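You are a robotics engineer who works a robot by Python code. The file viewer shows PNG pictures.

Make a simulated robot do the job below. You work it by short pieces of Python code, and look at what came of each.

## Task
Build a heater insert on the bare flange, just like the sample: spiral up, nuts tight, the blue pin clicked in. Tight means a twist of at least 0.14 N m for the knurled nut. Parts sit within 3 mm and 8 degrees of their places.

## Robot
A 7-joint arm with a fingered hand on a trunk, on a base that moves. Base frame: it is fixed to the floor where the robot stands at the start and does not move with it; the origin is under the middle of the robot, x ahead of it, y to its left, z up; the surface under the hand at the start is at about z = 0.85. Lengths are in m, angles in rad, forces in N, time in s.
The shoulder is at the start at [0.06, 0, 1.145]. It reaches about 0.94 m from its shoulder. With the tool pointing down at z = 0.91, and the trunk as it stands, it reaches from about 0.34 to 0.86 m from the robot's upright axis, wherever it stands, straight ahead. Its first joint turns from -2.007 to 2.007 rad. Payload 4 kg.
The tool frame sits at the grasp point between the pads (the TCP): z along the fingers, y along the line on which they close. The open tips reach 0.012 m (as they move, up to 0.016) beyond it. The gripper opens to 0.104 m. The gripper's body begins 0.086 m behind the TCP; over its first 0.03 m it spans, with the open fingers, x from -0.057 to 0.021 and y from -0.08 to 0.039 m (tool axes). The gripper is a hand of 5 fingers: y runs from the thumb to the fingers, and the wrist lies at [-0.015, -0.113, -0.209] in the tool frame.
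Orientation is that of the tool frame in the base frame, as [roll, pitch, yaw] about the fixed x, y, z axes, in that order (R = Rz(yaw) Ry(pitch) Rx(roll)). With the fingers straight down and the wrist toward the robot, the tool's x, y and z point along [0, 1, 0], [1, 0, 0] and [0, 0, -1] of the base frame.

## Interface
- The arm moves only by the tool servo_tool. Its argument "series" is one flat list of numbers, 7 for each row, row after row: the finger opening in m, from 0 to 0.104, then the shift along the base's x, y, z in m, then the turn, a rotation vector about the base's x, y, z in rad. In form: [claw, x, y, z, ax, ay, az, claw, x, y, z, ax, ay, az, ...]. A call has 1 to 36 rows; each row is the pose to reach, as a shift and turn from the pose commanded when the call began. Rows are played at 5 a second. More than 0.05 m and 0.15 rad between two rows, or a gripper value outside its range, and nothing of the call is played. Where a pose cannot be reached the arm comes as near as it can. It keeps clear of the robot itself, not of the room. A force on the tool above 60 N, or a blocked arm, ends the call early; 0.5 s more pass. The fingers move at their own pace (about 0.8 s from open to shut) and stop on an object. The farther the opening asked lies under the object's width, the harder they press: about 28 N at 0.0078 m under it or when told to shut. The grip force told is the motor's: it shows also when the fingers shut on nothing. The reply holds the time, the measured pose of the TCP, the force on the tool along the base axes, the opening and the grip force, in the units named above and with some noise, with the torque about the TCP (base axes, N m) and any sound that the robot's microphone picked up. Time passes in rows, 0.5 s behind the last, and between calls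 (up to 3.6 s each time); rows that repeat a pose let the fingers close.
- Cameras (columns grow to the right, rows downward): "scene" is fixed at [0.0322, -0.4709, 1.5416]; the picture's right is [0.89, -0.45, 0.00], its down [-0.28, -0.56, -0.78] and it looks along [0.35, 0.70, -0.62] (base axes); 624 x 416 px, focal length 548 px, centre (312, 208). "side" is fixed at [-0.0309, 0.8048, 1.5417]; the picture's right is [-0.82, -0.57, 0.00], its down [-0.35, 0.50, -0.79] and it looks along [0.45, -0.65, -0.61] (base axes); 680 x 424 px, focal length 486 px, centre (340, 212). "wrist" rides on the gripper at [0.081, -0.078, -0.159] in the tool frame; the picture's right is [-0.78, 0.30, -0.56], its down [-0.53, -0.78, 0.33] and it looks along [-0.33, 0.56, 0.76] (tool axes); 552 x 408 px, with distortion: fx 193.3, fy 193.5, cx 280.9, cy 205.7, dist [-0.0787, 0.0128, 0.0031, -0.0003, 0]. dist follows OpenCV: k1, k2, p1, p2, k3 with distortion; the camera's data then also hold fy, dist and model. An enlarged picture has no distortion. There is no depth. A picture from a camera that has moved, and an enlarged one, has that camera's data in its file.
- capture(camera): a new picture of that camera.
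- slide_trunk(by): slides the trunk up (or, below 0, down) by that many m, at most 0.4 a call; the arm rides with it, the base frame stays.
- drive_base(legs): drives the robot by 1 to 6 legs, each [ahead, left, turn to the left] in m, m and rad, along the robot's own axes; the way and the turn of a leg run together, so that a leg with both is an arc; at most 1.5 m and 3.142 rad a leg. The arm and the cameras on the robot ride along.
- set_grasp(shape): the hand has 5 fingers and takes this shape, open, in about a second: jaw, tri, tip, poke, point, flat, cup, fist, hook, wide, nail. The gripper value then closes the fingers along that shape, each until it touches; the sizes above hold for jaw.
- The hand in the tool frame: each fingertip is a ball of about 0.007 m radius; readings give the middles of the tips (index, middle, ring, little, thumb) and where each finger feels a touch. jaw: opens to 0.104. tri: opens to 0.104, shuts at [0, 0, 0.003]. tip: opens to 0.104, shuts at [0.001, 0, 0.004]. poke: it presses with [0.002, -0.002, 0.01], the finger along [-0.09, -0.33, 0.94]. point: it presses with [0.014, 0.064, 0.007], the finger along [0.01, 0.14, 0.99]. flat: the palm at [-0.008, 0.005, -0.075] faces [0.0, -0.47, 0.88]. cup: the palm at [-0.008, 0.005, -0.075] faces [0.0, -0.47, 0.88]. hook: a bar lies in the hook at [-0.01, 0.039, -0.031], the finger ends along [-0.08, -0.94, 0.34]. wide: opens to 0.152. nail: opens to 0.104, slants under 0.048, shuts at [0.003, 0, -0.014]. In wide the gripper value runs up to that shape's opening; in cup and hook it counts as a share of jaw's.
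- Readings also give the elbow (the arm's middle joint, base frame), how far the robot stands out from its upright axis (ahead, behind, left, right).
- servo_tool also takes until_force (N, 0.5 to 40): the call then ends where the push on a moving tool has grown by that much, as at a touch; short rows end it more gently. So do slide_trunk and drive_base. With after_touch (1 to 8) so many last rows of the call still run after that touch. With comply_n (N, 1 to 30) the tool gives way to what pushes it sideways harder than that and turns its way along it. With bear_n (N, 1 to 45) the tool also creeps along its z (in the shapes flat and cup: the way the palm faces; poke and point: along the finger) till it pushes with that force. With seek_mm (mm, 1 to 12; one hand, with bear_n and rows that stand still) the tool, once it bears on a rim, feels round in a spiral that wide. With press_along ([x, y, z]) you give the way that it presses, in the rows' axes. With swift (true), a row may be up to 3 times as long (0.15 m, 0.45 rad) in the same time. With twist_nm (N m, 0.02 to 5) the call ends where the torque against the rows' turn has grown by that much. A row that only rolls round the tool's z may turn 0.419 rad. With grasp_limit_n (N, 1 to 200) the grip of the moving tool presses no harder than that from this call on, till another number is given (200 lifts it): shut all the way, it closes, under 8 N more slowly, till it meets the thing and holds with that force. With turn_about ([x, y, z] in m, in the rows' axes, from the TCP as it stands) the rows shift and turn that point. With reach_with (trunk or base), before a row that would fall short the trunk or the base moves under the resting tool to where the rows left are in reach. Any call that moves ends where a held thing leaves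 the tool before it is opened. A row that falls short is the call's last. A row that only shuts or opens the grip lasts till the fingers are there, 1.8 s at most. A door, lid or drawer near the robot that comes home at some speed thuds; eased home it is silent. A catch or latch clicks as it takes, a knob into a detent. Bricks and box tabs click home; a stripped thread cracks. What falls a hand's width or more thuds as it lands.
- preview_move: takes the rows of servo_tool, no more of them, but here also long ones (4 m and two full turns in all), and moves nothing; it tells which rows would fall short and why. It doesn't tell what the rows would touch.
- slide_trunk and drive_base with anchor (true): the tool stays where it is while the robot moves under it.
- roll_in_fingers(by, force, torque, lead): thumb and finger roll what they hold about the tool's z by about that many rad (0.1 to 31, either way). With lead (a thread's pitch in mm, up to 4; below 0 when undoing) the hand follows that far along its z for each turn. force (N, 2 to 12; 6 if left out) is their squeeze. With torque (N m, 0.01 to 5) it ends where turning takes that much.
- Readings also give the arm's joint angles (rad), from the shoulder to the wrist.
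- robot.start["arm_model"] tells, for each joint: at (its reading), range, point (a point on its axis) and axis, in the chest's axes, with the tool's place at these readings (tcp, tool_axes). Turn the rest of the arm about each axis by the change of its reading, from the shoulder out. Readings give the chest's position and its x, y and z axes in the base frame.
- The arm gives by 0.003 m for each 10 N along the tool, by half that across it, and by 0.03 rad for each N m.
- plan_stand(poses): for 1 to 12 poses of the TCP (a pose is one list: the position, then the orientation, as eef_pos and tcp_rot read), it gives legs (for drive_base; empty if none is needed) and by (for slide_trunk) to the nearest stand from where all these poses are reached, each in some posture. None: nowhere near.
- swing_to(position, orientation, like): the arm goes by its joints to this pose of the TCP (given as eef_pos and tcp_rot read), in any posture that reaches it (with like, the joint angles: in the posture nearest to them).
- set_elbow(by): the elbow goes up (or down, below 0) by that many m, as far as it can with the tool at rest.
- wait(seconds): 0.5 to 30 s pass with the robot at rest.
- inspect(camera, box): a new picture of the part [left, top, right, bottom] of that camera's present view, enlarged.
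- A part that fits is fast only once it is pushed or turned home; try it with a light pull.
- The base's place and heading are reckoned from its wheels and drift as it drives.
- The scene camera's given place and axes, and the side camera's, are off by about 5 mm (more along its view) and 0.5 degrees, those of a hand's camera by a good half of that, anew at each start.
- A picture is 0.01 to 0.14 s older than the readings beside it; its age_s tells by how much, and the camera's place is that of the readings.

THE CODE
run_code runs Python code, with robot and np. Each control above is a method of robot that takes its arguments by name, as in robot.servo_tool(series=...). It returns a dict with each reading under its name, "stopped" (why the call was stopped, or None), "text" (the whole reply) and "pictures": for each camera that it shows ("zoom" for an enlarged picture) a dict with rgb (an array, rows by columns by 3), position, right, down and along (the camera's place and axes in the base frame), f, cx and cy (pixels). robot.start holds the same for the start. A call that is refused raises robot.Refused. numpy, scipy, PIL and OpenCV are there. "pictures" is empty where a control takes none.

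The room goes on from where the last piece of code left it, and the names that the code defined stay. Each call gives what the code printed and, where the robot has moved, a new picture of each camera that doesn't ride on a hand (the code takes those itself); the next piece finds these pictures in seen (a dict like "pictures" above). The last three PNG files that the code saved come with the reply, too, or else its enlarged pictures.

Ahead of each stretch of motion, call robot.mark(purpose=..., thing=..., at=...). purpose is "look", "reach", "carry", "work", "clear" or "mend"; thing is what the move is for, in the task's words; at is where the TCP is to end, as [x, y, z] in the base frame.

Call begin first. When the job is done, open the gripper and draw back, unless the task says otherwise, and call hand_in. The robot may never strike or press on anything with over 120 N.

Request:
begin()

```text
The code runs in /workdir/runs/start0.
time_s: 0.0
eef_pos: [0.5291, -0.0072, 1.1262]
tcp_rot: [-3.14, 0.001, 1.571]
wrist_force: [0.8, 0.4, -0.1]
wrist_torque: [0.01, 0.02, 0.01]
gripper_width: 0.1035
grasp_force: 0.1
shape: jaw
fingertips: [[0.006, 0.0583, 0.0033], [-0.0115, 0.0592, 0.0045], [-0.0286, 0.059, -0.0001], [-0.0435, 0.0574, -0.0192], [-0.0001, -0.0588, 0.0019]]
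joint angles: [0.01, 0.124, -0.058, 1.913, 0.105, 0.463, -0.145]
elbow: [0.103, -0.0016, 1.4946]
trunk travel left (down, up): [-0.725, 0.265]
robot x, y, heading: [0.0024, 0.0024, -0.002]
stands out: [0.606, 0.276, 0.276, 0.276]
chest position: [0.0012, 0.0008, 1.1451]
chest axes: [[1.0, 0.0, -0.001], [0.0, 1.0, -0.0006], [0.001, 0.0006, 1.0]]
at 0 s; pictures: scene, side
```

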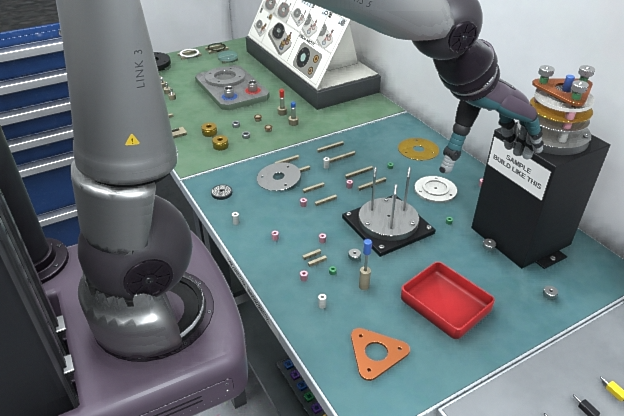

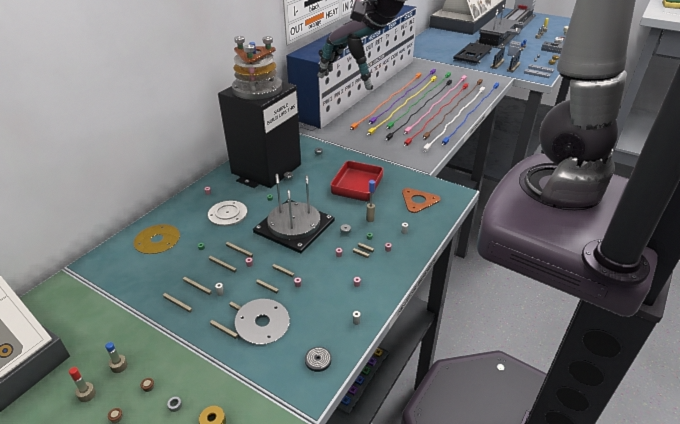

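```python
import numpy as np, cv2, os
from PIL import Image
print(robot.start.keys())
print(robot.start['text'] if 'text' in robot.start else '')
print(robot.start['arm_model'])
for k,v in robot.start['pictures'].items():
    print(k,{a:b for a,b in v.items() if a!='rgb'})
def zoom(cam,box,name=None):
    r=robot.inspect(camera=cam,box=box)
    p=r['pictures']['zoom']
    if name: Image.fromarray(p['rgb']).save(name)
    return p
z=zoom('scene',[515,55,615,165],'a.png'); print({a:b for a,b in z.items() if a!='rgb'}, z['rgb'].shape)
z=zoom('side',[210,25,300,110],'b.png'); print(z['rgb'].shape)
r=robot.capture(camera='wrist'); p=r['pictures']['wrist']; print({a:b for a,b in p.items() if a!='rgb'})
Image.fromarray(p['rgb']).save('c.png')
```

```text
dict_keys(['stopped', 'text', 'time_s', 'eef_pos', 'tcp_rot', 'wrist_force', 'wrist_torque', 'gripper_width', 'grasp_force', 'shape', 'fingertips', 'joint angles', 'elbow', 'trunk travel left (down, up)', 'robot x, y, heading', 'stands out', 'chest position', 'chest axes', 'pictures', 'arm_model'])
time_s: 0.0
eef_pos: [0.5291, -0.0072, 1.1262]
tcp_rot: [-3.14, 0.001, 1.571]
wrist_force: [0.8, 0.4, -0.1]
wrist_torque: [0.01, 0.02, 0.01]
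gripper_width: 0.1035
grasp_force: 0.1
shape: jaw
fingertips: [[0.006, 0.0583, 0.0033], [-0.0115, 0.0592, 0.0045], [-0.0286, 0.059, -0.0001], [-0.0435, 0.0574, -0.0192], [-0.0001, -0.0588, 0.0019]]
joint angles: [0.01, 0.124, -0.058, 1.913, 0.105, 0.463, -0.145]
elbow: [0.103, -0.0016, 1.4946]
trunk travel left (down, up): [-0.725, 0.265]
robot x, y, heading: [0.0024, 0.0024, -0.002]
stands out: [0.606, 0.276, 0.276, 0.276]
chest position: [0.0012, 0.0008, 1.1451]
chest axes: [[1.0, 0.0, -0.001], [0.0, 1.0, -0.0006], [0.001, 0.0006, 1.0]]
{'at': [0.01065, 0.12374, -0.05812, 1.91323, 0.10542, 0.46234, -0.14469], 'range': [[-1.95477, 1.95477], [-0.31416, 2.70526], [-2.56563, 2.56563], [0.03491, 2.6529], [-2.86234, 2.86234], [-2.00713, 2.00713], [-3.00197, 3.00197]], 'point': [[0.059, -0.0006, -0.0998], [0.0589, -0.0007, 0.0002], [0.0717, -0.0009, 0.1044], [0.1017, -0.0014, 0.3475], [0.2016, -0.0085, 0.2973], [0.4138, -0.0237, 0.1906], [0.4559, -0.0237, 0.1348]], 'axis': [[0.001, 0.0006, -1.0], [0.0107, 0.9999, 0.0006], [0.1224, -0.0019, 0.9925], [0.0683, 0.9976, -0.0065], [0.8916, -0.064, -0.4483], [0.1151, 0.9895, 0.0876], [0.6027, 0.0006, -0.798]], 'slides': [False, False, False, False, False, False, False], 'tcp': [0.5274, -0.0086, -0.0185], 'tool_axes': [[0.0001, 1.0, 0.0008], [1.0, -0.0001, 0.001], [0.001, 0.0008, -1.0]]}
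scene {'position': array([ 0.0322, -0.4709,  1.5416]), 'right': array([ 0.8911, -0.4538,  0.    ]), 'down': array([-0.2836, -0.557 , -0.7806]), 'along': array([ 0.3542,  0.6956, -0.625 ]), 'f': 548.0, 'cx': 312.0, 'cy': 208.0, 'age_s': 0.112}
wrist {'position': array([0.451 , 0.0745, 1.2855]), 'right': array([ 0.2976, -0.7757,  0.5565]), 'down': array([-0.7778, -0.535 , -0.3298]), 'along': array([ 0.5536, -0.3347, -0.7626]), 'f': 193.3, 'cx': 280.9, 'cy': 205.7, 'fy': 193.5, 'dist': array([-0.0787,  0.0128,  0.0031, -0.0003,  0.    ]), 'model': 'radial', 'age_s': 0.041}
side {'position': array([-0.0309,  0.8048,  1.5417]), 'right': array([-0.8199, -0.5724,  0.    ]), 'down': array([-0.3513,  0.5032, -0.7895]), 'along': array([ 0.4519, -0.6473, -0.6138]), 'f': 486.5, 'cx': 340.0, 'cy': 212.0, 'age_s': 0.109}
{'position': array([ 0.0322, -0.4709,  1.5416]), 'right': array([ 0.8911, -0.4538,  0.    ]), 'down': array([-0.2836, -0.557 , -0.7806]), 'along': array([ 0.3542,  0.6956, -0.625 ]), 'f': 2072.6, 'cx': -555.9, 'cy': 578.6, 'age_s': 0.112} (416, 624, 3)
(424, 680, 3)
{'position': array([0.451 , 0.0745, 1.2855]), 'right': array([ 0.2976, -0.7757,  0.5565]), 'down': array([-0.7778, -0.535 , -0.3298]), 'along': array([ 0.5536, -0.3347, -0.7626]), 'f': 193.3, 'cx': 280.9, 'cy': 205.7, 'fy': 193.5, 'dist': array([-0.0787,  0.0128,  0.0031, -0.0003,  0.    ]), 'model': 'radial', 'age_s': 0.041}
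at 0 s; pictures: a.png, b.png, c.png
```

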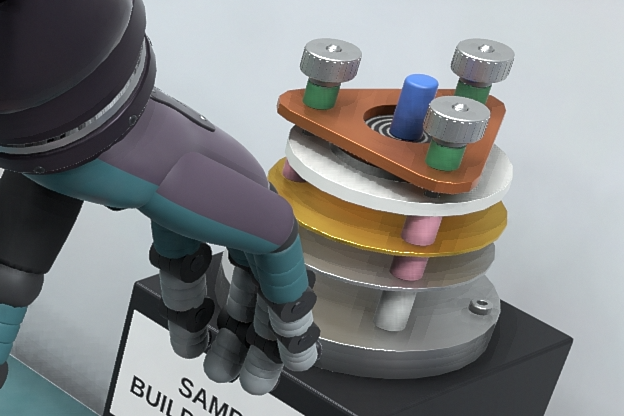

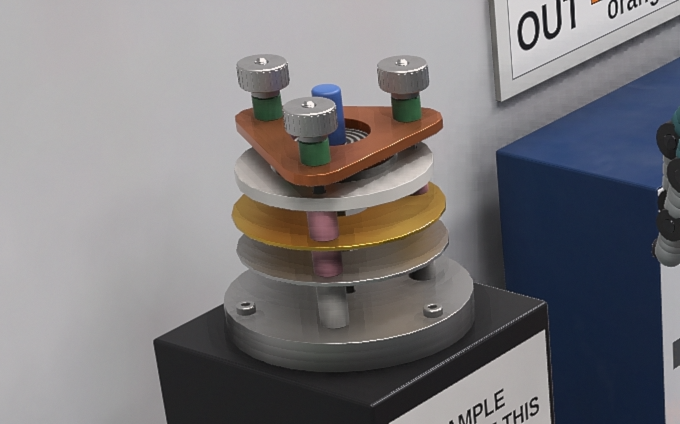

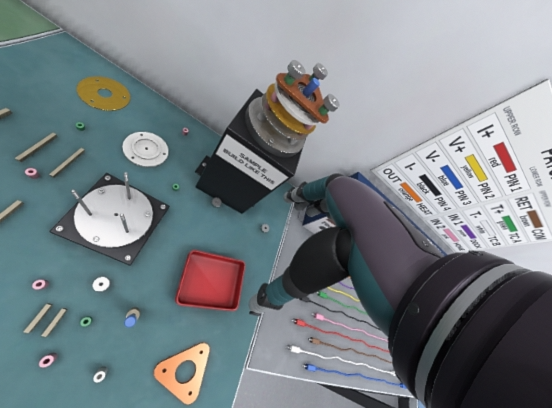

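```python
z=zoom('scene',[200,130,380,250],'a.png')
z=zoom('scene',[330,130,510,250],'b.png')
z=zoom('scene',[260,215,440,335],'c.png')
```

```text
at 0 s; pictures: a.png, b.png, c.png
```

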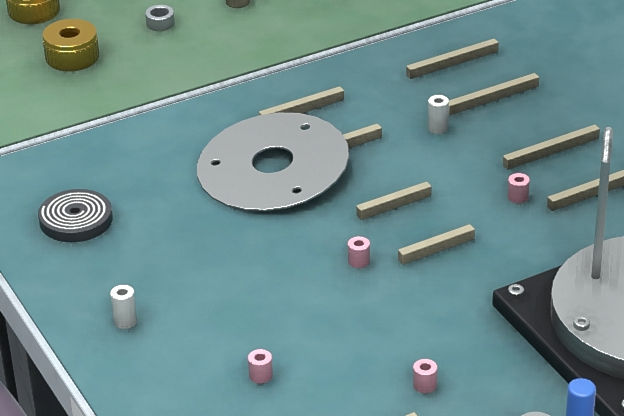

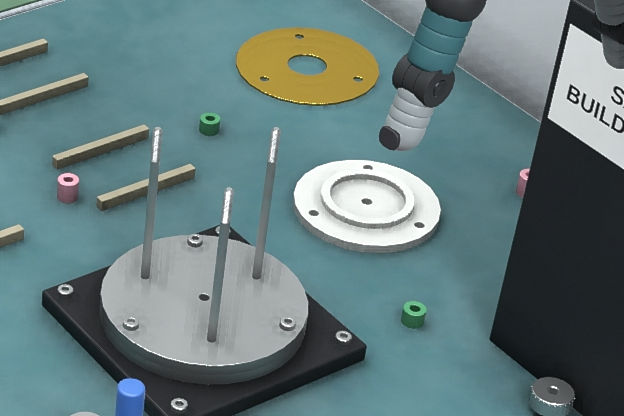

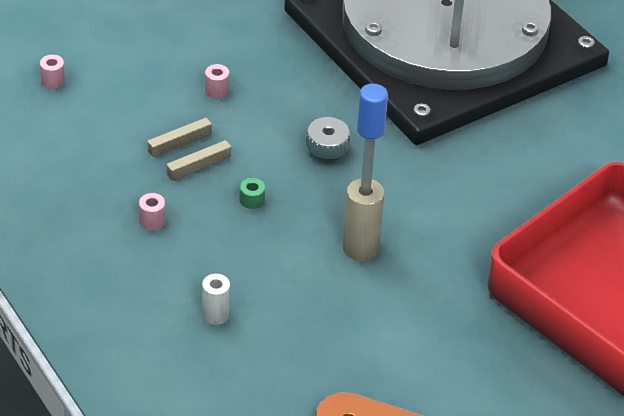

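```python
z=zoom('side',[120,170,300,282],'a.png')
z=zoom('side',[270,150,450,262],'b.png')
z=zoom('side',[150,250,380,390],'c.png')
```

```text
at 0 s; pictures: a.png, b.png, c.png
```

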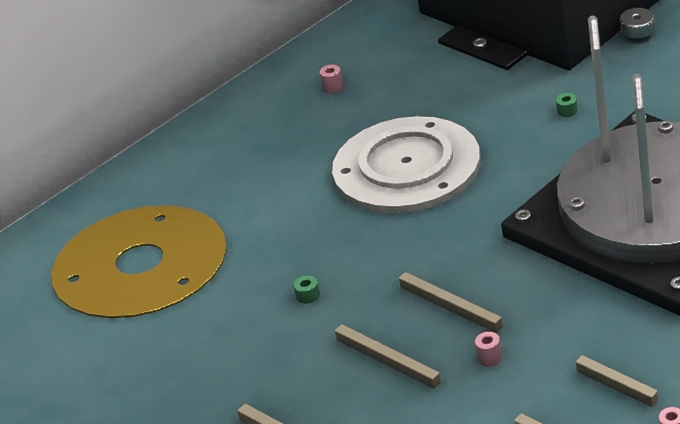

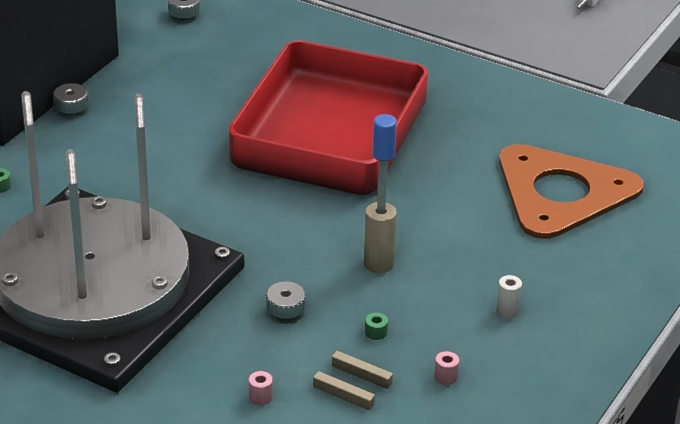

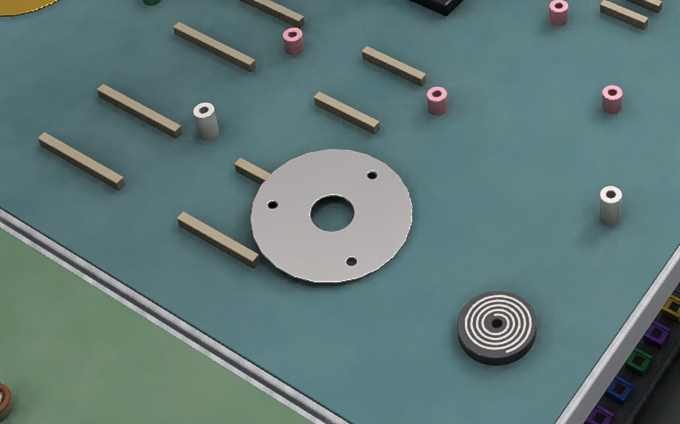

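```python
def big(cam,box,name,sc=2):
    p=zoom(cam,box)
    im=cv2.resize(p['rgb'],None,fx=sc,fy=sc,interpolation=cv2.INTER_CUBIC)
    Image.fromarray(im).save(name); return p
big('scene',[520,60,620,127],'a.png')
big('scene',[515,95,619,164],'b.png')
big('side',[200,32,313,102],'c.png')
```

```text
at 0 s; pictures: a.png, b.png, c.png
```

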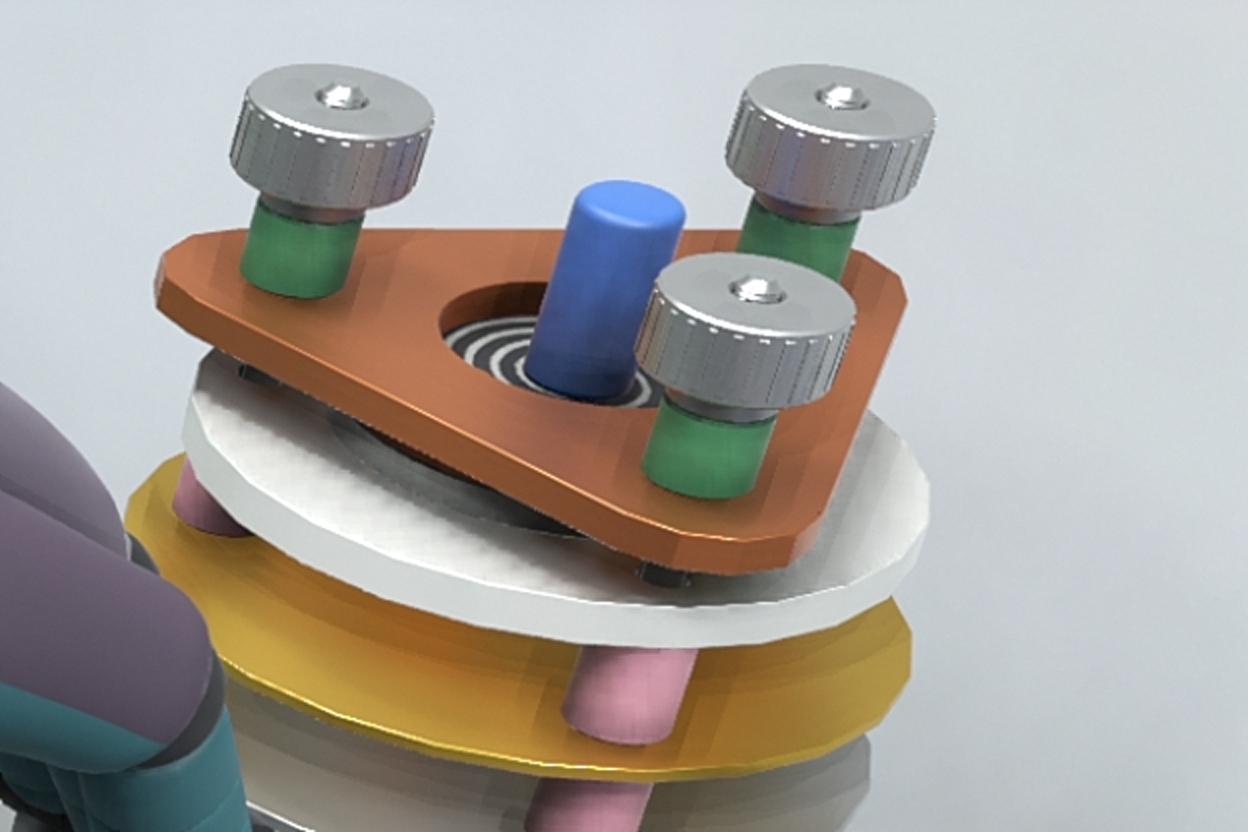

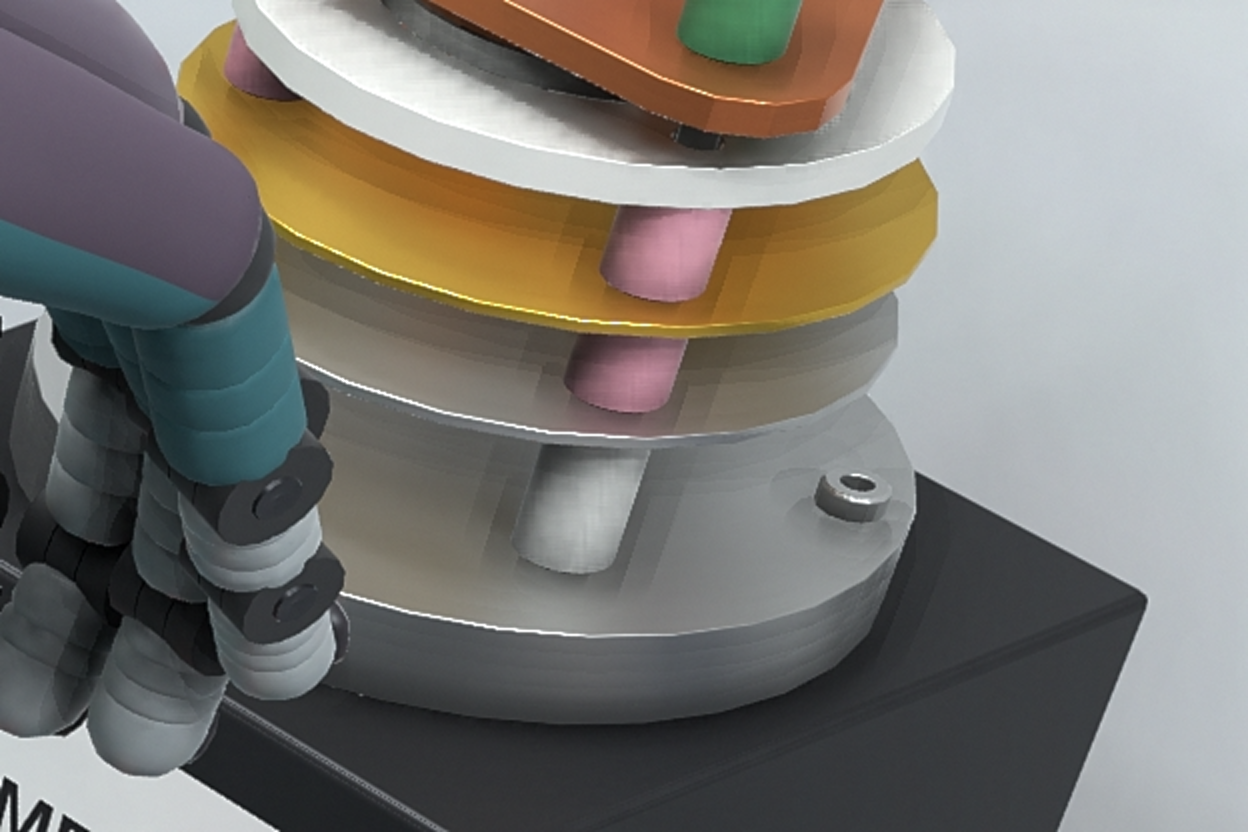

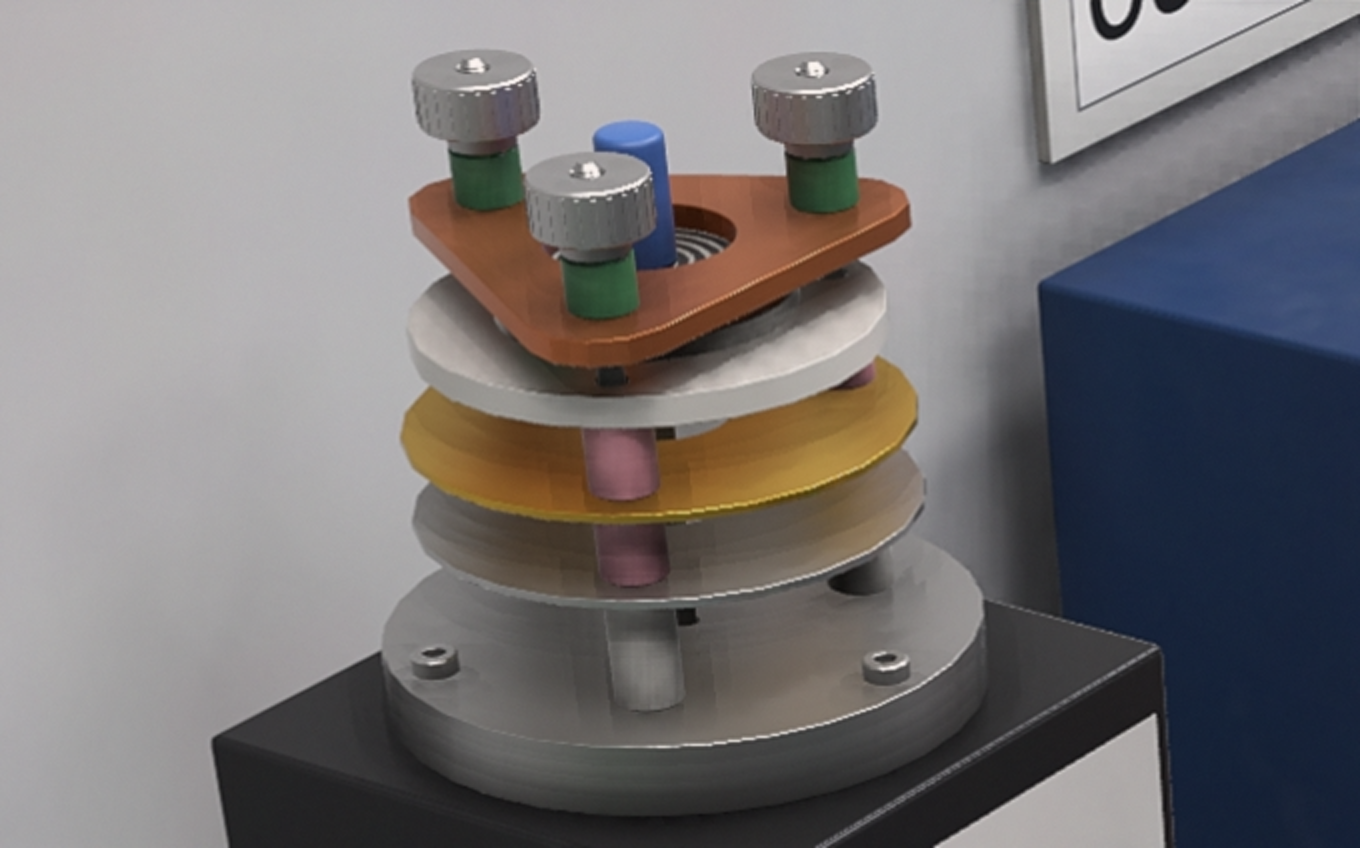

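```python
big('scene',[300,228,404,297],'a.png')
big('scene',[465,230,569,299],'b.png')
big('scene',[335,160,450,255],'c.png')
```

```text
at 0 s; pictures: a.png, b.png, c.png
```

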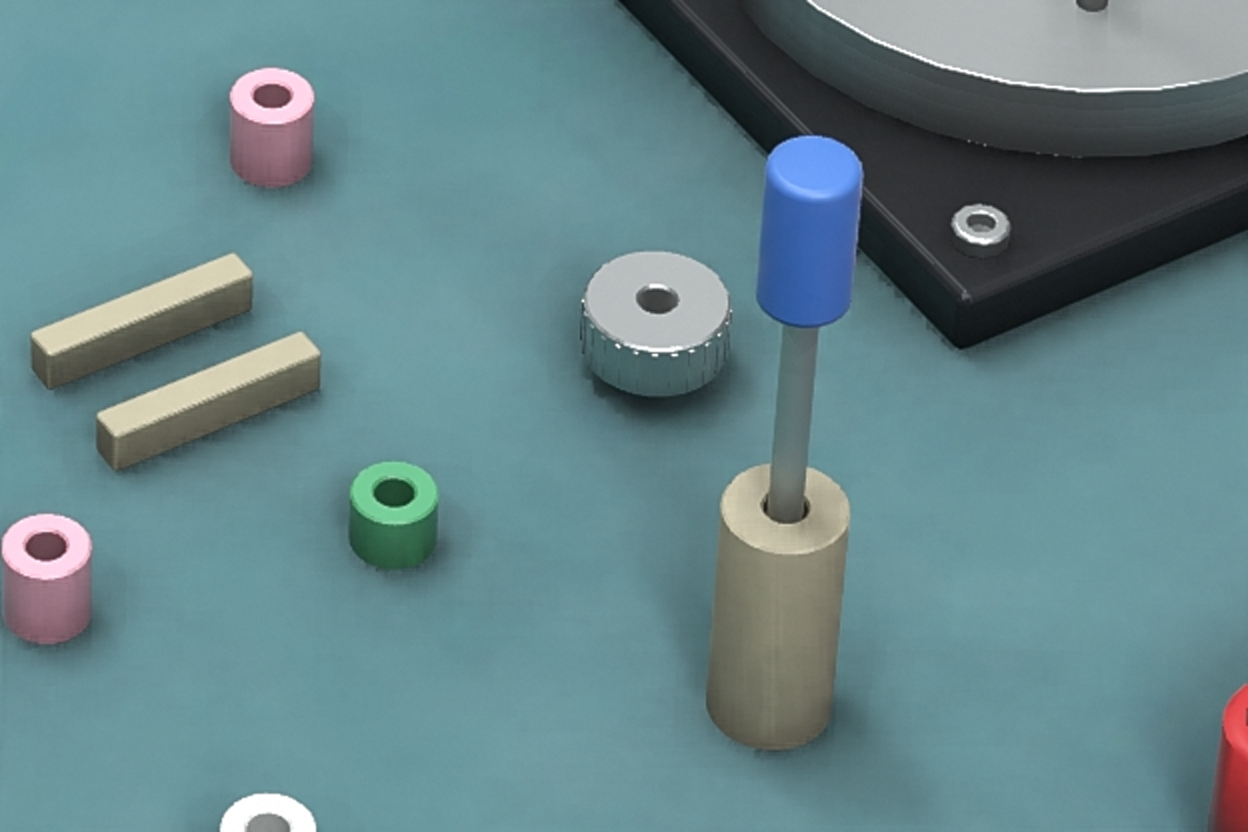

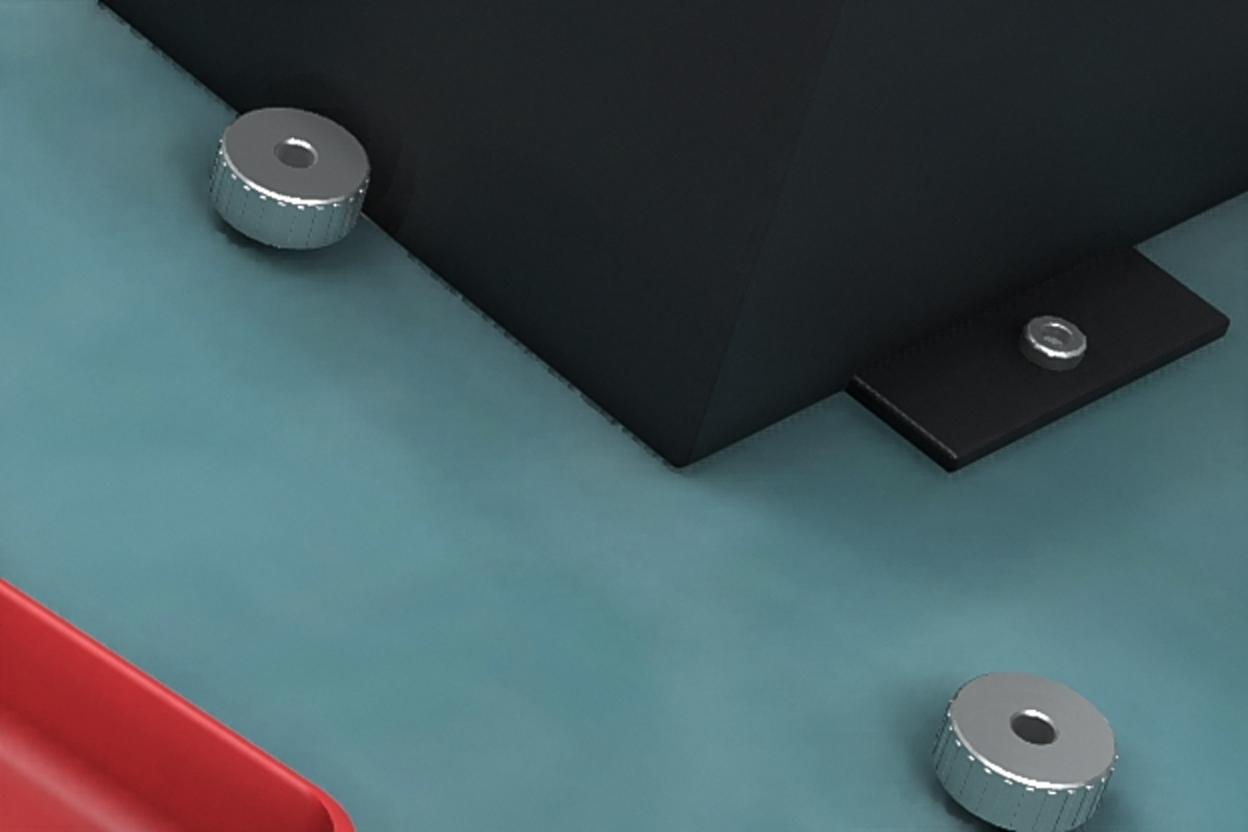

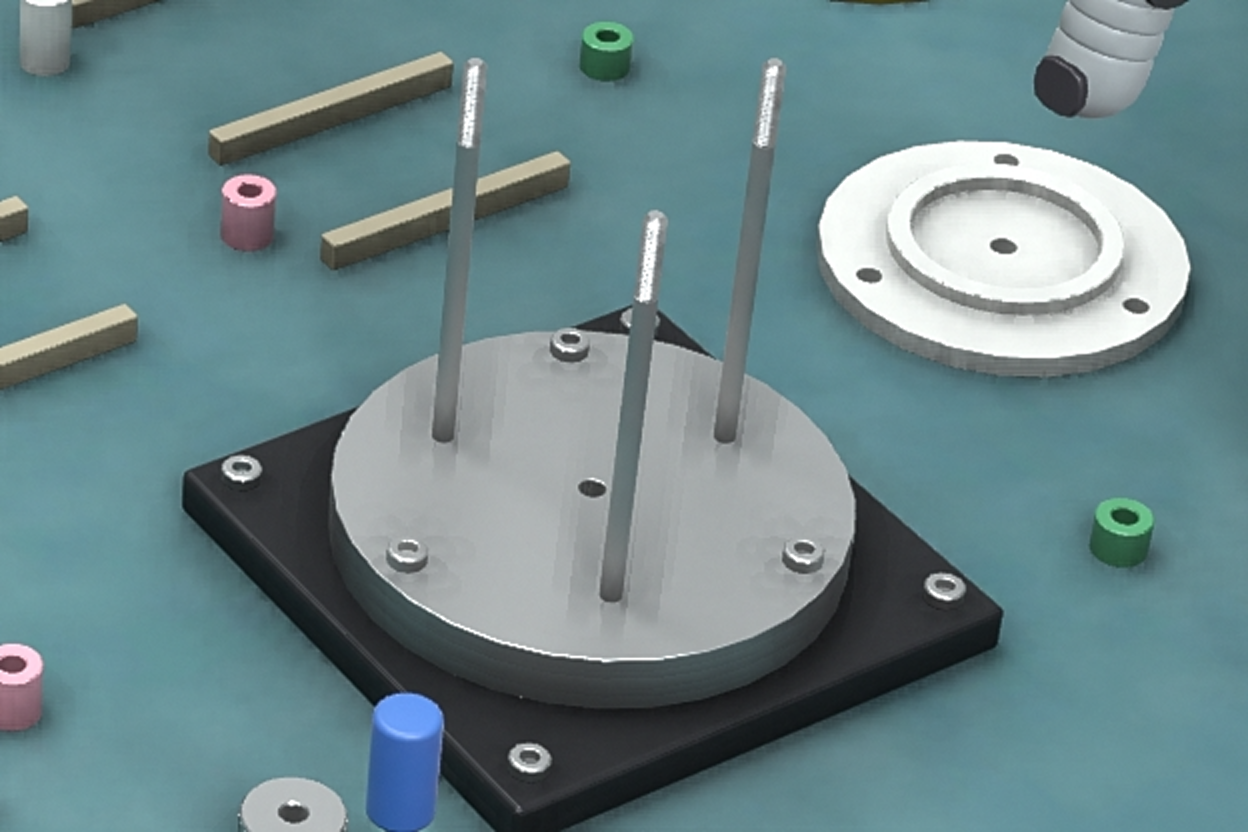

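```python
CAM0={k:{a:b for a,b in v.items() if a!='rgb'} for k,v in robot.start['pictures'].items()}
SZ={'scene':(624,416),'side':(680,424)}
def mosaic(cam,box,S=6):
    # returns image whose continuous pixel coords u satisfy u=(x-box[0])*S
    W,H=SZ[cam]; c=CAM0[cam]
    out=np.zeros((int((box[3]-box[1])*S),int((box[2]-box[0])*S),3),np.uint8)
    tw,th=W/S,H/S
    sx,sy=int(tw)-4,int(th)-4
    for y in range(int(box[1]),int(box[3]),sy):
        for x in range(int(box[0]),int(box[2]),sx):
            x0=min(max(x-2,0),W-int(tw)); y0=min(max(y-2,0),H-int(th))
            p=zoom(cam,[x0,y0,x0+int(tw),y0+int(th)])
            s=p['f']/c['f']
            # out idx i -> base x=(i+.5)/S+box0 -> zoom idx=(x-cx)*s+pcx-.5
            M=np.array([[s/S,0,(0.5/S+box[0]-c['cx'])*s+p['cx']-0.5],[0,s/S,(0.5/S+box[1]-c['cy'])*s+p['cy']-0.5]])
            i0,j0=int((x-box[0])*S),int((y-box[1])*S)
            i1,j1=min(i0+sx*S,out.shape[1]),min(j0+sy*S,out.shape[0])
            M2=M.copy(); M2[0,2]+=M[0,0]*i0; M2[1,2]+=M[1,1]*j0
            out[j0:j1,i0:i1]=cv2.warpAffine(p['rgb'],M2,(i1-i0,j1-j0),flags=cv2.INTER_CUBIC|cv2.WARP_INVERSE_MAP,borderMode=cv2.BORDER_REPLICATE)
    return out
import time; t=time.time()
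MB={'scene':[190,50,620,400],'side':[110,25,470,390]}
M0={k:mosaic(k,b) for k,b in MB.items()}
print(time.time()-t)
for k in M0: np.save(f'M0_{k}.npy',M0[k])
Image.fromarray(M0['scene']).resize((1720,1400)).save('a.png'); Image.fromarray(M0['side']).resize((1440,1460)).save('b.png')
```

```text
28.162948608398438
at 0 s; pictures: a.png, b.png
```

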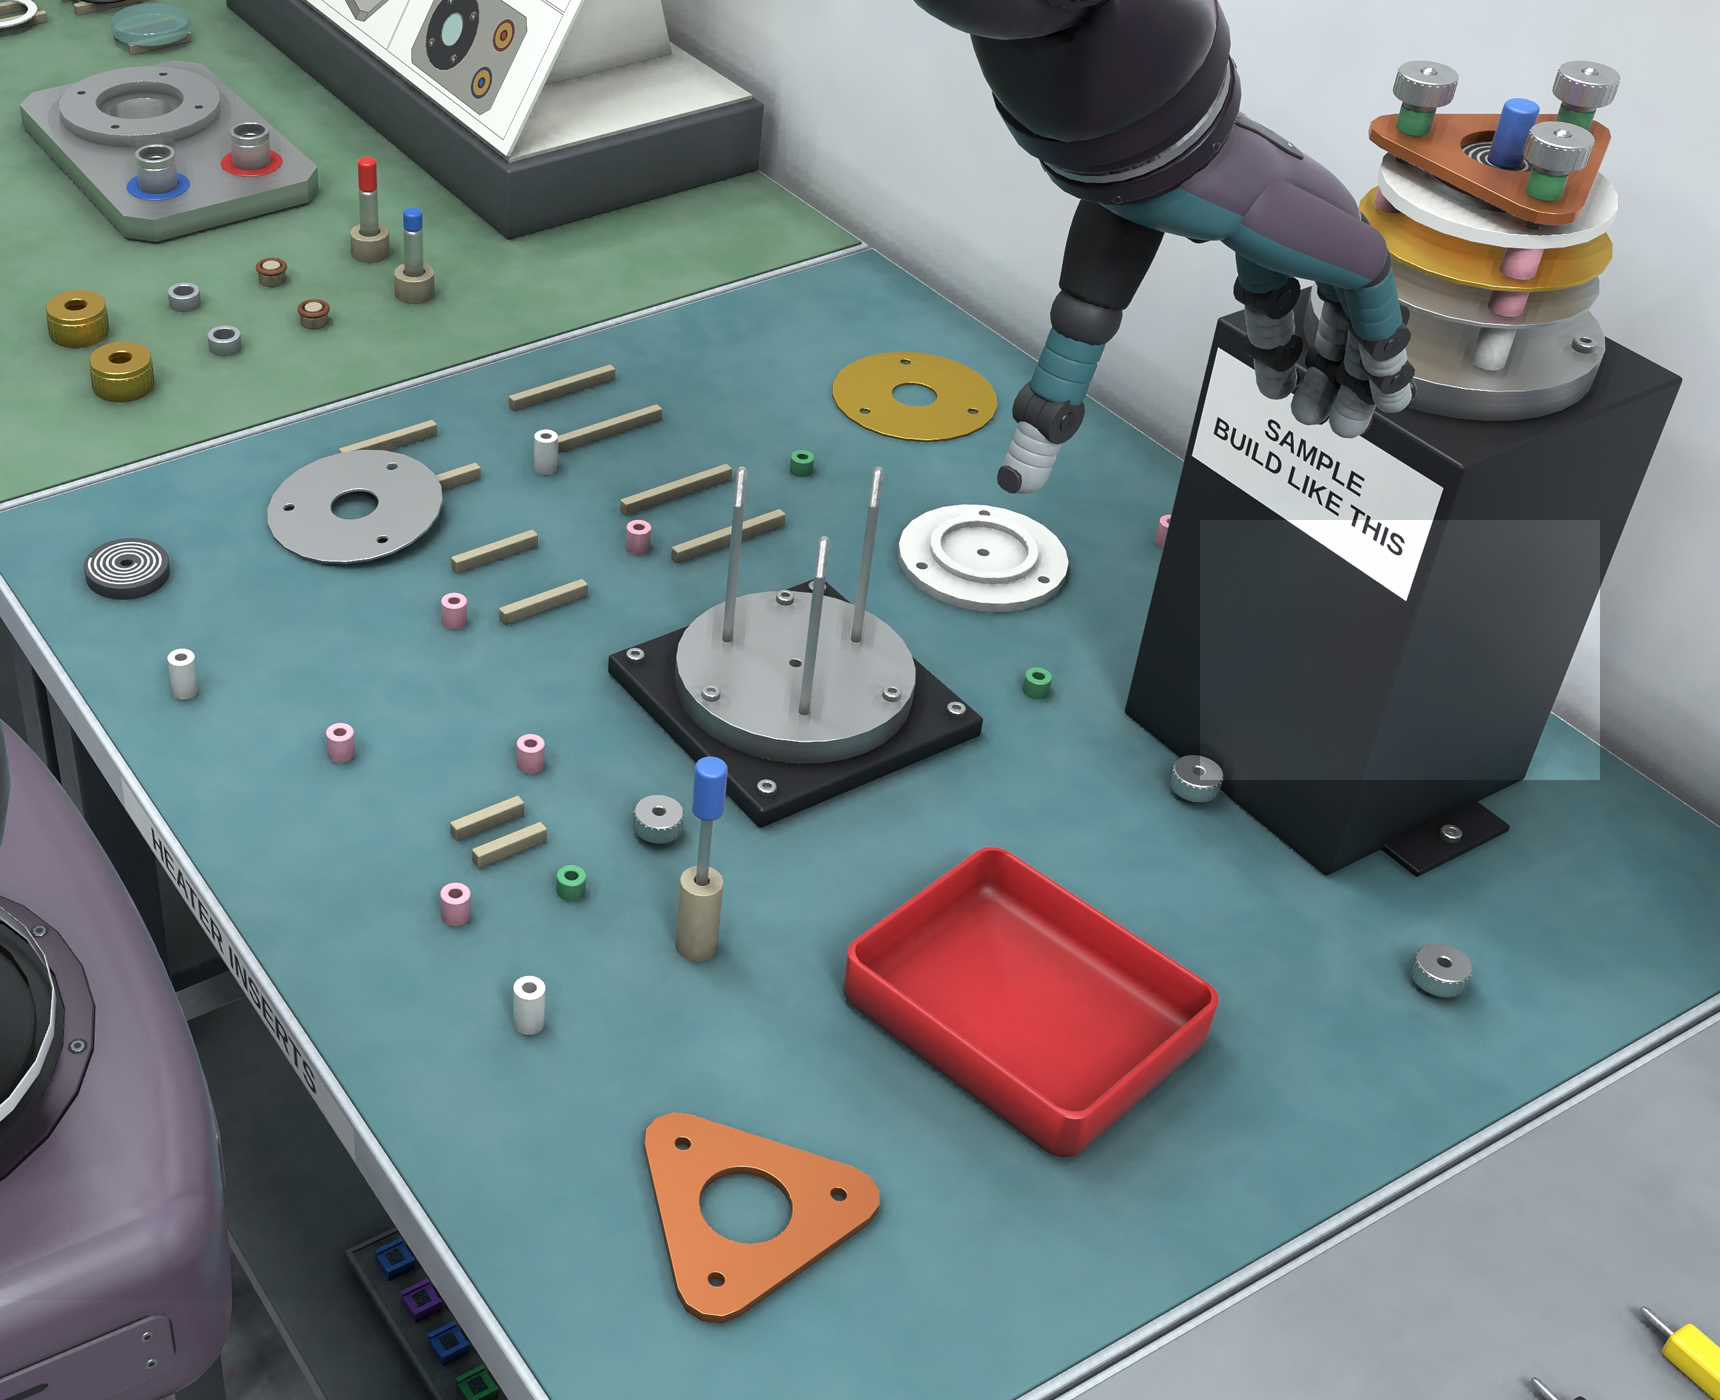

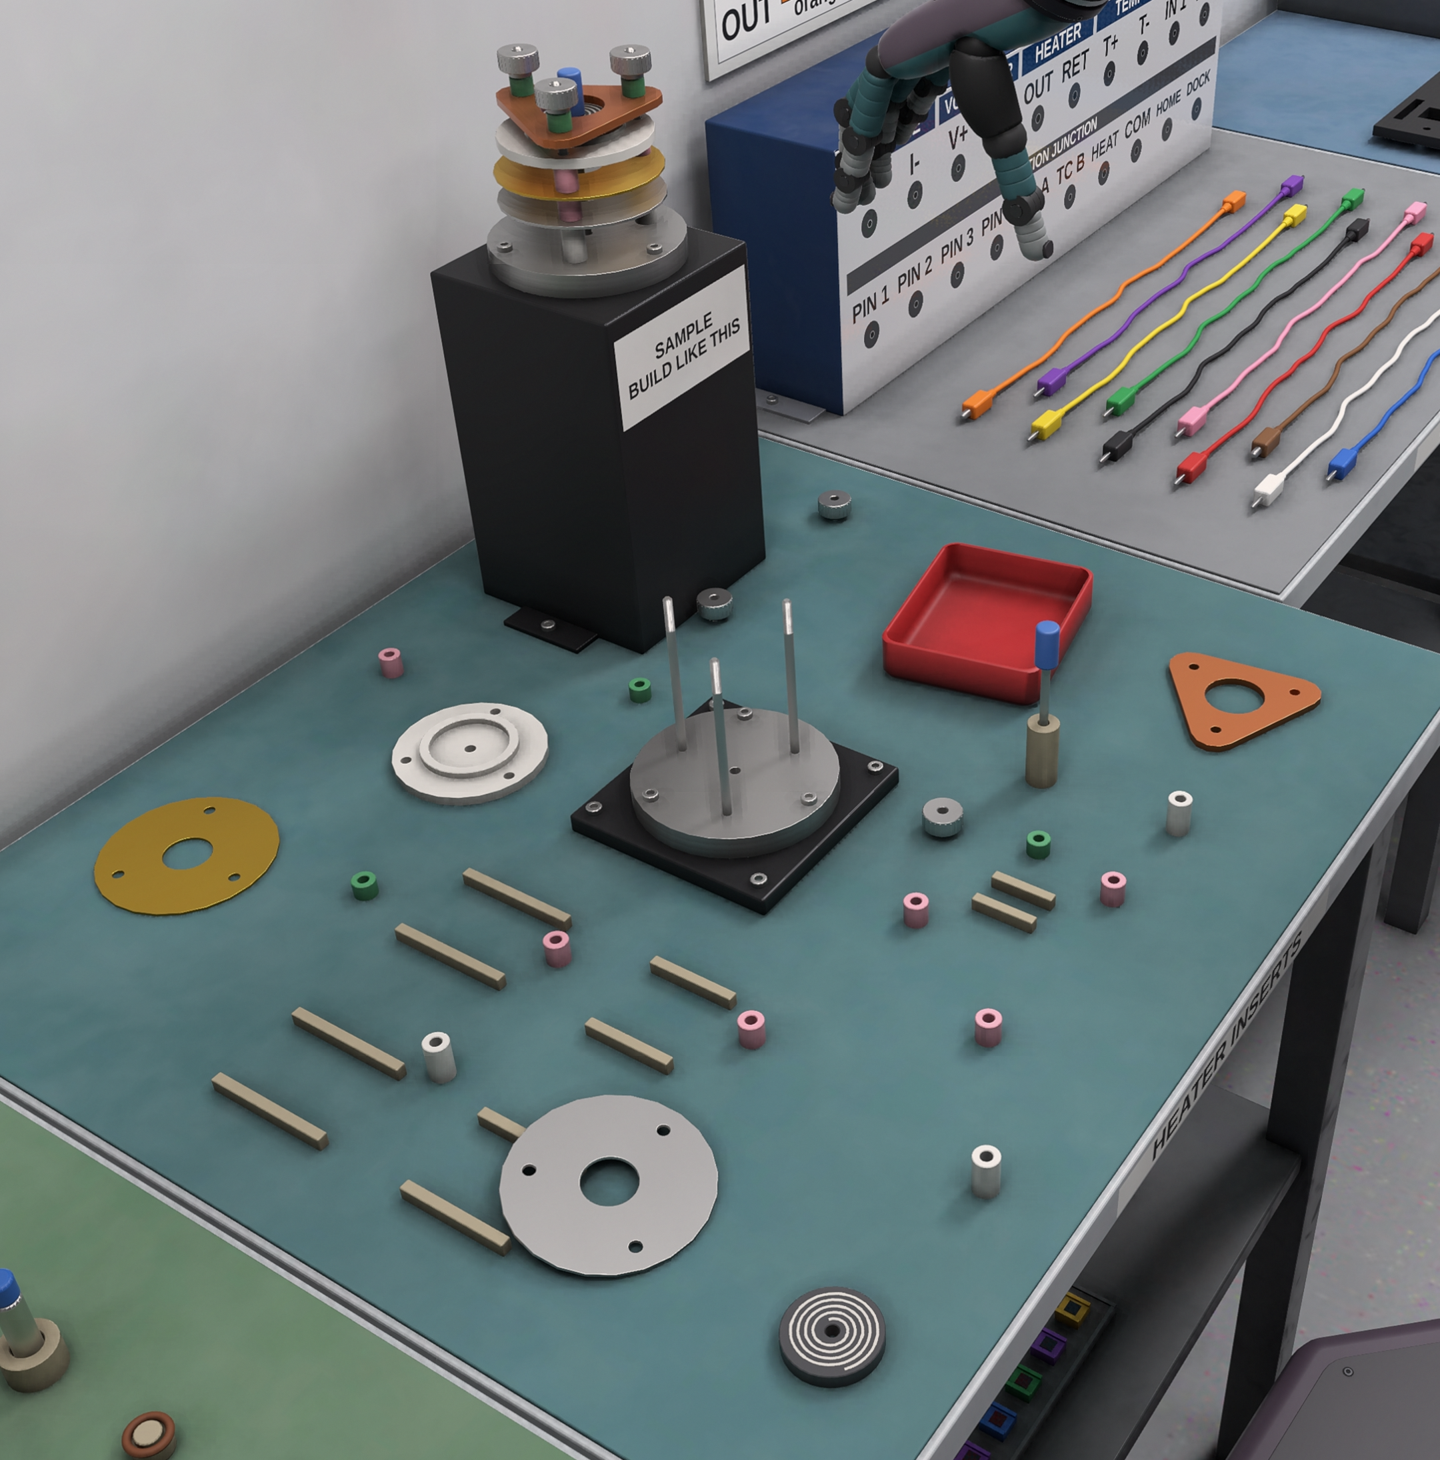

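```python
from scipy.spatial.transform import Rotation as Rot
from scipy.optimize import least_squares
from scipy.ndimage import map_coordinates, gaussian_filter
np.set_printoptions(precision=4,suppress=True,linewidth=160)
def camR(c):
    R=np.array([c['right'],c['down'],c['along']],float); U,_,Vt=np.linalg.svd(R); return U@Vt
def mk(c): return dict(p=np.array(c['position'],float),R=camR(c),f=c['f'],cx=c['cx'],cy=c['cy'])
def proj(c,X):
    Y=(np.asarray(X)-c['p'])@c['R'].T
    return np.stack([c['f']*Y[...,0]/Y[...,2]+c['cx'],c['f']*Y[...,1]/Y[...,2]+c['cy']],-1)
def ray(c,uv):
    d=np.array([(uv[0]-c['cx'])/c['f'],(uv[1]-c['cy'])/c['f'],1])@c['R']; return d/np.linalg.norm(d)
def onz(c,uv,z):
    d=ray(c,uv); return c['p']+d*(z-c['p'][2])/d[2]
def tri(obs):
    A=np.zeros((3,3));b=np.zeros(3)
    for c,uv in obs:
        d=ray(c,uv);P=np.eye(3)-np.outer(d,d);A+=P;b+=P@c['p']
    X=np.linalg.solve(A,b)
    return X,[np.linalg.norm(np.cross(X-c['p'],ray(c,uv))) for c,uv in obs]
C={k:mk(CAM0[k]) for k in ('scene','side')}
F={'heater':((127,562),(832,1331)),'w1':((181,657),(986,1156)),'w2':((546,436),(436,1041)),'w3':((529,988),(1180,799)),
'pA':((340,732),(988,1018)),'pB':((454,601),(751,1020)),'pC':((638,528),(556,940)),'pD':((530,743),(916,902)),'pE':((455,893),(1113,881)),'pF':((1169,521),(389,654)),
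'gA':((571,876),(1038,839)),'gB':((802,457),(364,880)),'gC':((1038,676),(639,684)),
'nA':((659,811),(942,810)),'nB':((1199,771),(714,597)),'nC':((1444,962),(834,498)),
'o1':((682,1143),(1215,729)),'o2':((838,1194),(1194,667)),'o3':((716,1279),(1295,692)),
's1':((289,507),(636,1247)),'s2':((392,466),(529,1170)),'s3':((382,540),(663,1130)),
'go1':((905,362),(118,874)),'go2':((864,411),(234,878)),'go3':((973,411),(209,810)),
'c1':((984,513),(406,760)),'c2':((921,566),(509,776)),'c3':((1043,579),(495,711)),'c0':((983,552),(470,748)),
'f0':((795,663),(735,770)),'r1':((741,469),(714,660)),'r2':((878,469),(667,599)),'r3':((824,539),(787,601)),
'b1':((635,653),(758,878)),'b2':((766,786),(875,765)),'b3':((956,707),(716,703)),
'fb1':((785,596),(650,793)),'fb2':((711,691),(809,797)),'fb3':((891,691),(745,712)),
'pin':((711,766),(1047,629)),'tabR':((1451,831),None),
'sn1':((1429,72),(555,87)),'sn2':((1591,72),(517,51)),'sn3':((1563,134),(630,52)),'spin':((1521,106),(568,74))}
UV={}
for k,(a,b) in F.items():
    if b is None: continue
    UV[k]={'scene':np.array(a)/4+MB['scene'][:2],'side':np.array(b)/4+MB['side'][:2]}
    X,e=tri([(C[c],UV[k][c]) for c in C]); print(k,X,np.round(e[0]*1000,2))
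W0=[]
for box in ([0,60,200,208],[0,180,200,328],[90,100,290,248],[60,260,260,408],[220,40,380,158]):
    W0.append(zoom('wrist',box))
print({a:b for a,b in W0[0].items() if a!='rgb'})
Image.fromarray(np.vstack([np.hstack([W0[0]['rgb'],W0[2]['rgb']]),np.hstack([W0[1]['rgb'],W0[3]['rgb']])])).save('a.png')
```

```text
heater [0.2782 0.4263 0.8582] 0.56
w1 [0.2703 0.323  0.8729] 0.42
w2 [0.5187 0.4132 0.8728] 0.71
w3 [0.3197 0.0579 0.8751] 0.46
pA [0.3196 0.2461 0.8655] 0.3
pB [0.4119 0.3121 0.865 ] 0.15
pC [0.5265 0.325  0.8648] 0.77
pD [0.3949 0.1988 0.8659] 0.21
pE [0.3203 0.1272 0.8663] 0.59
pF [0.7782 0.2018 0.8671] 1.67
gA [0.3721 0.1172 0.8623] 0.16
gB [0.6436 0.3464 0.8609] 0.85
gC [0.6397 0.1342 0.8629] 1.03
nA [0.4247 0.1313 0.8669] 0.09
nB [0.6581 0.0422 0.8678] 0.95
nC [ 0.6677 -0.0957  0.8692] 1.03
o1 [ 0.3419 -0.0269  0.8598] 0.29
o2 [ 0.3817 -0.0743  0.86  ] 0.5
o3 [ 0.3205 -0.0857  0.8604] 0.84
s1 [0.3747 0.4387 0.8545] 0.15
s2 [0.4366 0.4386 0.8624] 0.24
s3 [0.4054 0.3844 0.8582] 0.41
go1 [0.7615 0.413  0.8531] 1.37
go2 [0.7089 0.3796 0.853 ] 1.09
go3 [0.7646 0.3507 0.8535] 1.28
c1 [0.7036 0.2607 0.8583] 1.07
c2 [0.6458 0.2375 0.858 ] 1.0
c3 [0.6945 0.199  0.859 ] 1.15
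c0 [0.6815 0.2323 0.8586] 1.1
f0 [0.5281 0.18   0.8788] 0.7
r1 [0.5089 0.2108 0.9777] 0.91
r2 [0.5643 0.1824 0.9779] 0.94
r3 [0.5118 0.1481 0.9781] 0.68
b1 [0.4709 0.2325 0.8676] 0.42
b2 [0.4757 0.1223 0.8686] 0.59
b3 [0.5854 0.1282 0.8685] 0.69
fb1 [0.5508 0.2238 0.8811] 0.86
fb2 [0.4793 0.1776 0.8814] 0.21
fb3 [0.554  0.1391 0.8822] 0.65
pin [0.4039 0.0642 0.9565] 0.16
sn1 [0.7158 0.0718 1.1839] 1.66
sn2 [0.7711 0.0433 1.1844] 1.99
sn3 [0.7184 0.0094 1.1848] 1.91
spin [0.735  0.0421 1.1785] 1.93
{'position': array([0.451 , 0.0745, 1.2855]), 'right': array([ 0.2976, -0.7757,  0.5565]), 'down': array([-0.7778, -0.535 , -0.3298]), 'along': array([ 0.5536, -0.3347, -0.7626]), 'f': 448.1, 'cx': 742.1, 'cy': 397.9, 'age_s': 0.041}
at 0 s; pictures: a.png
```

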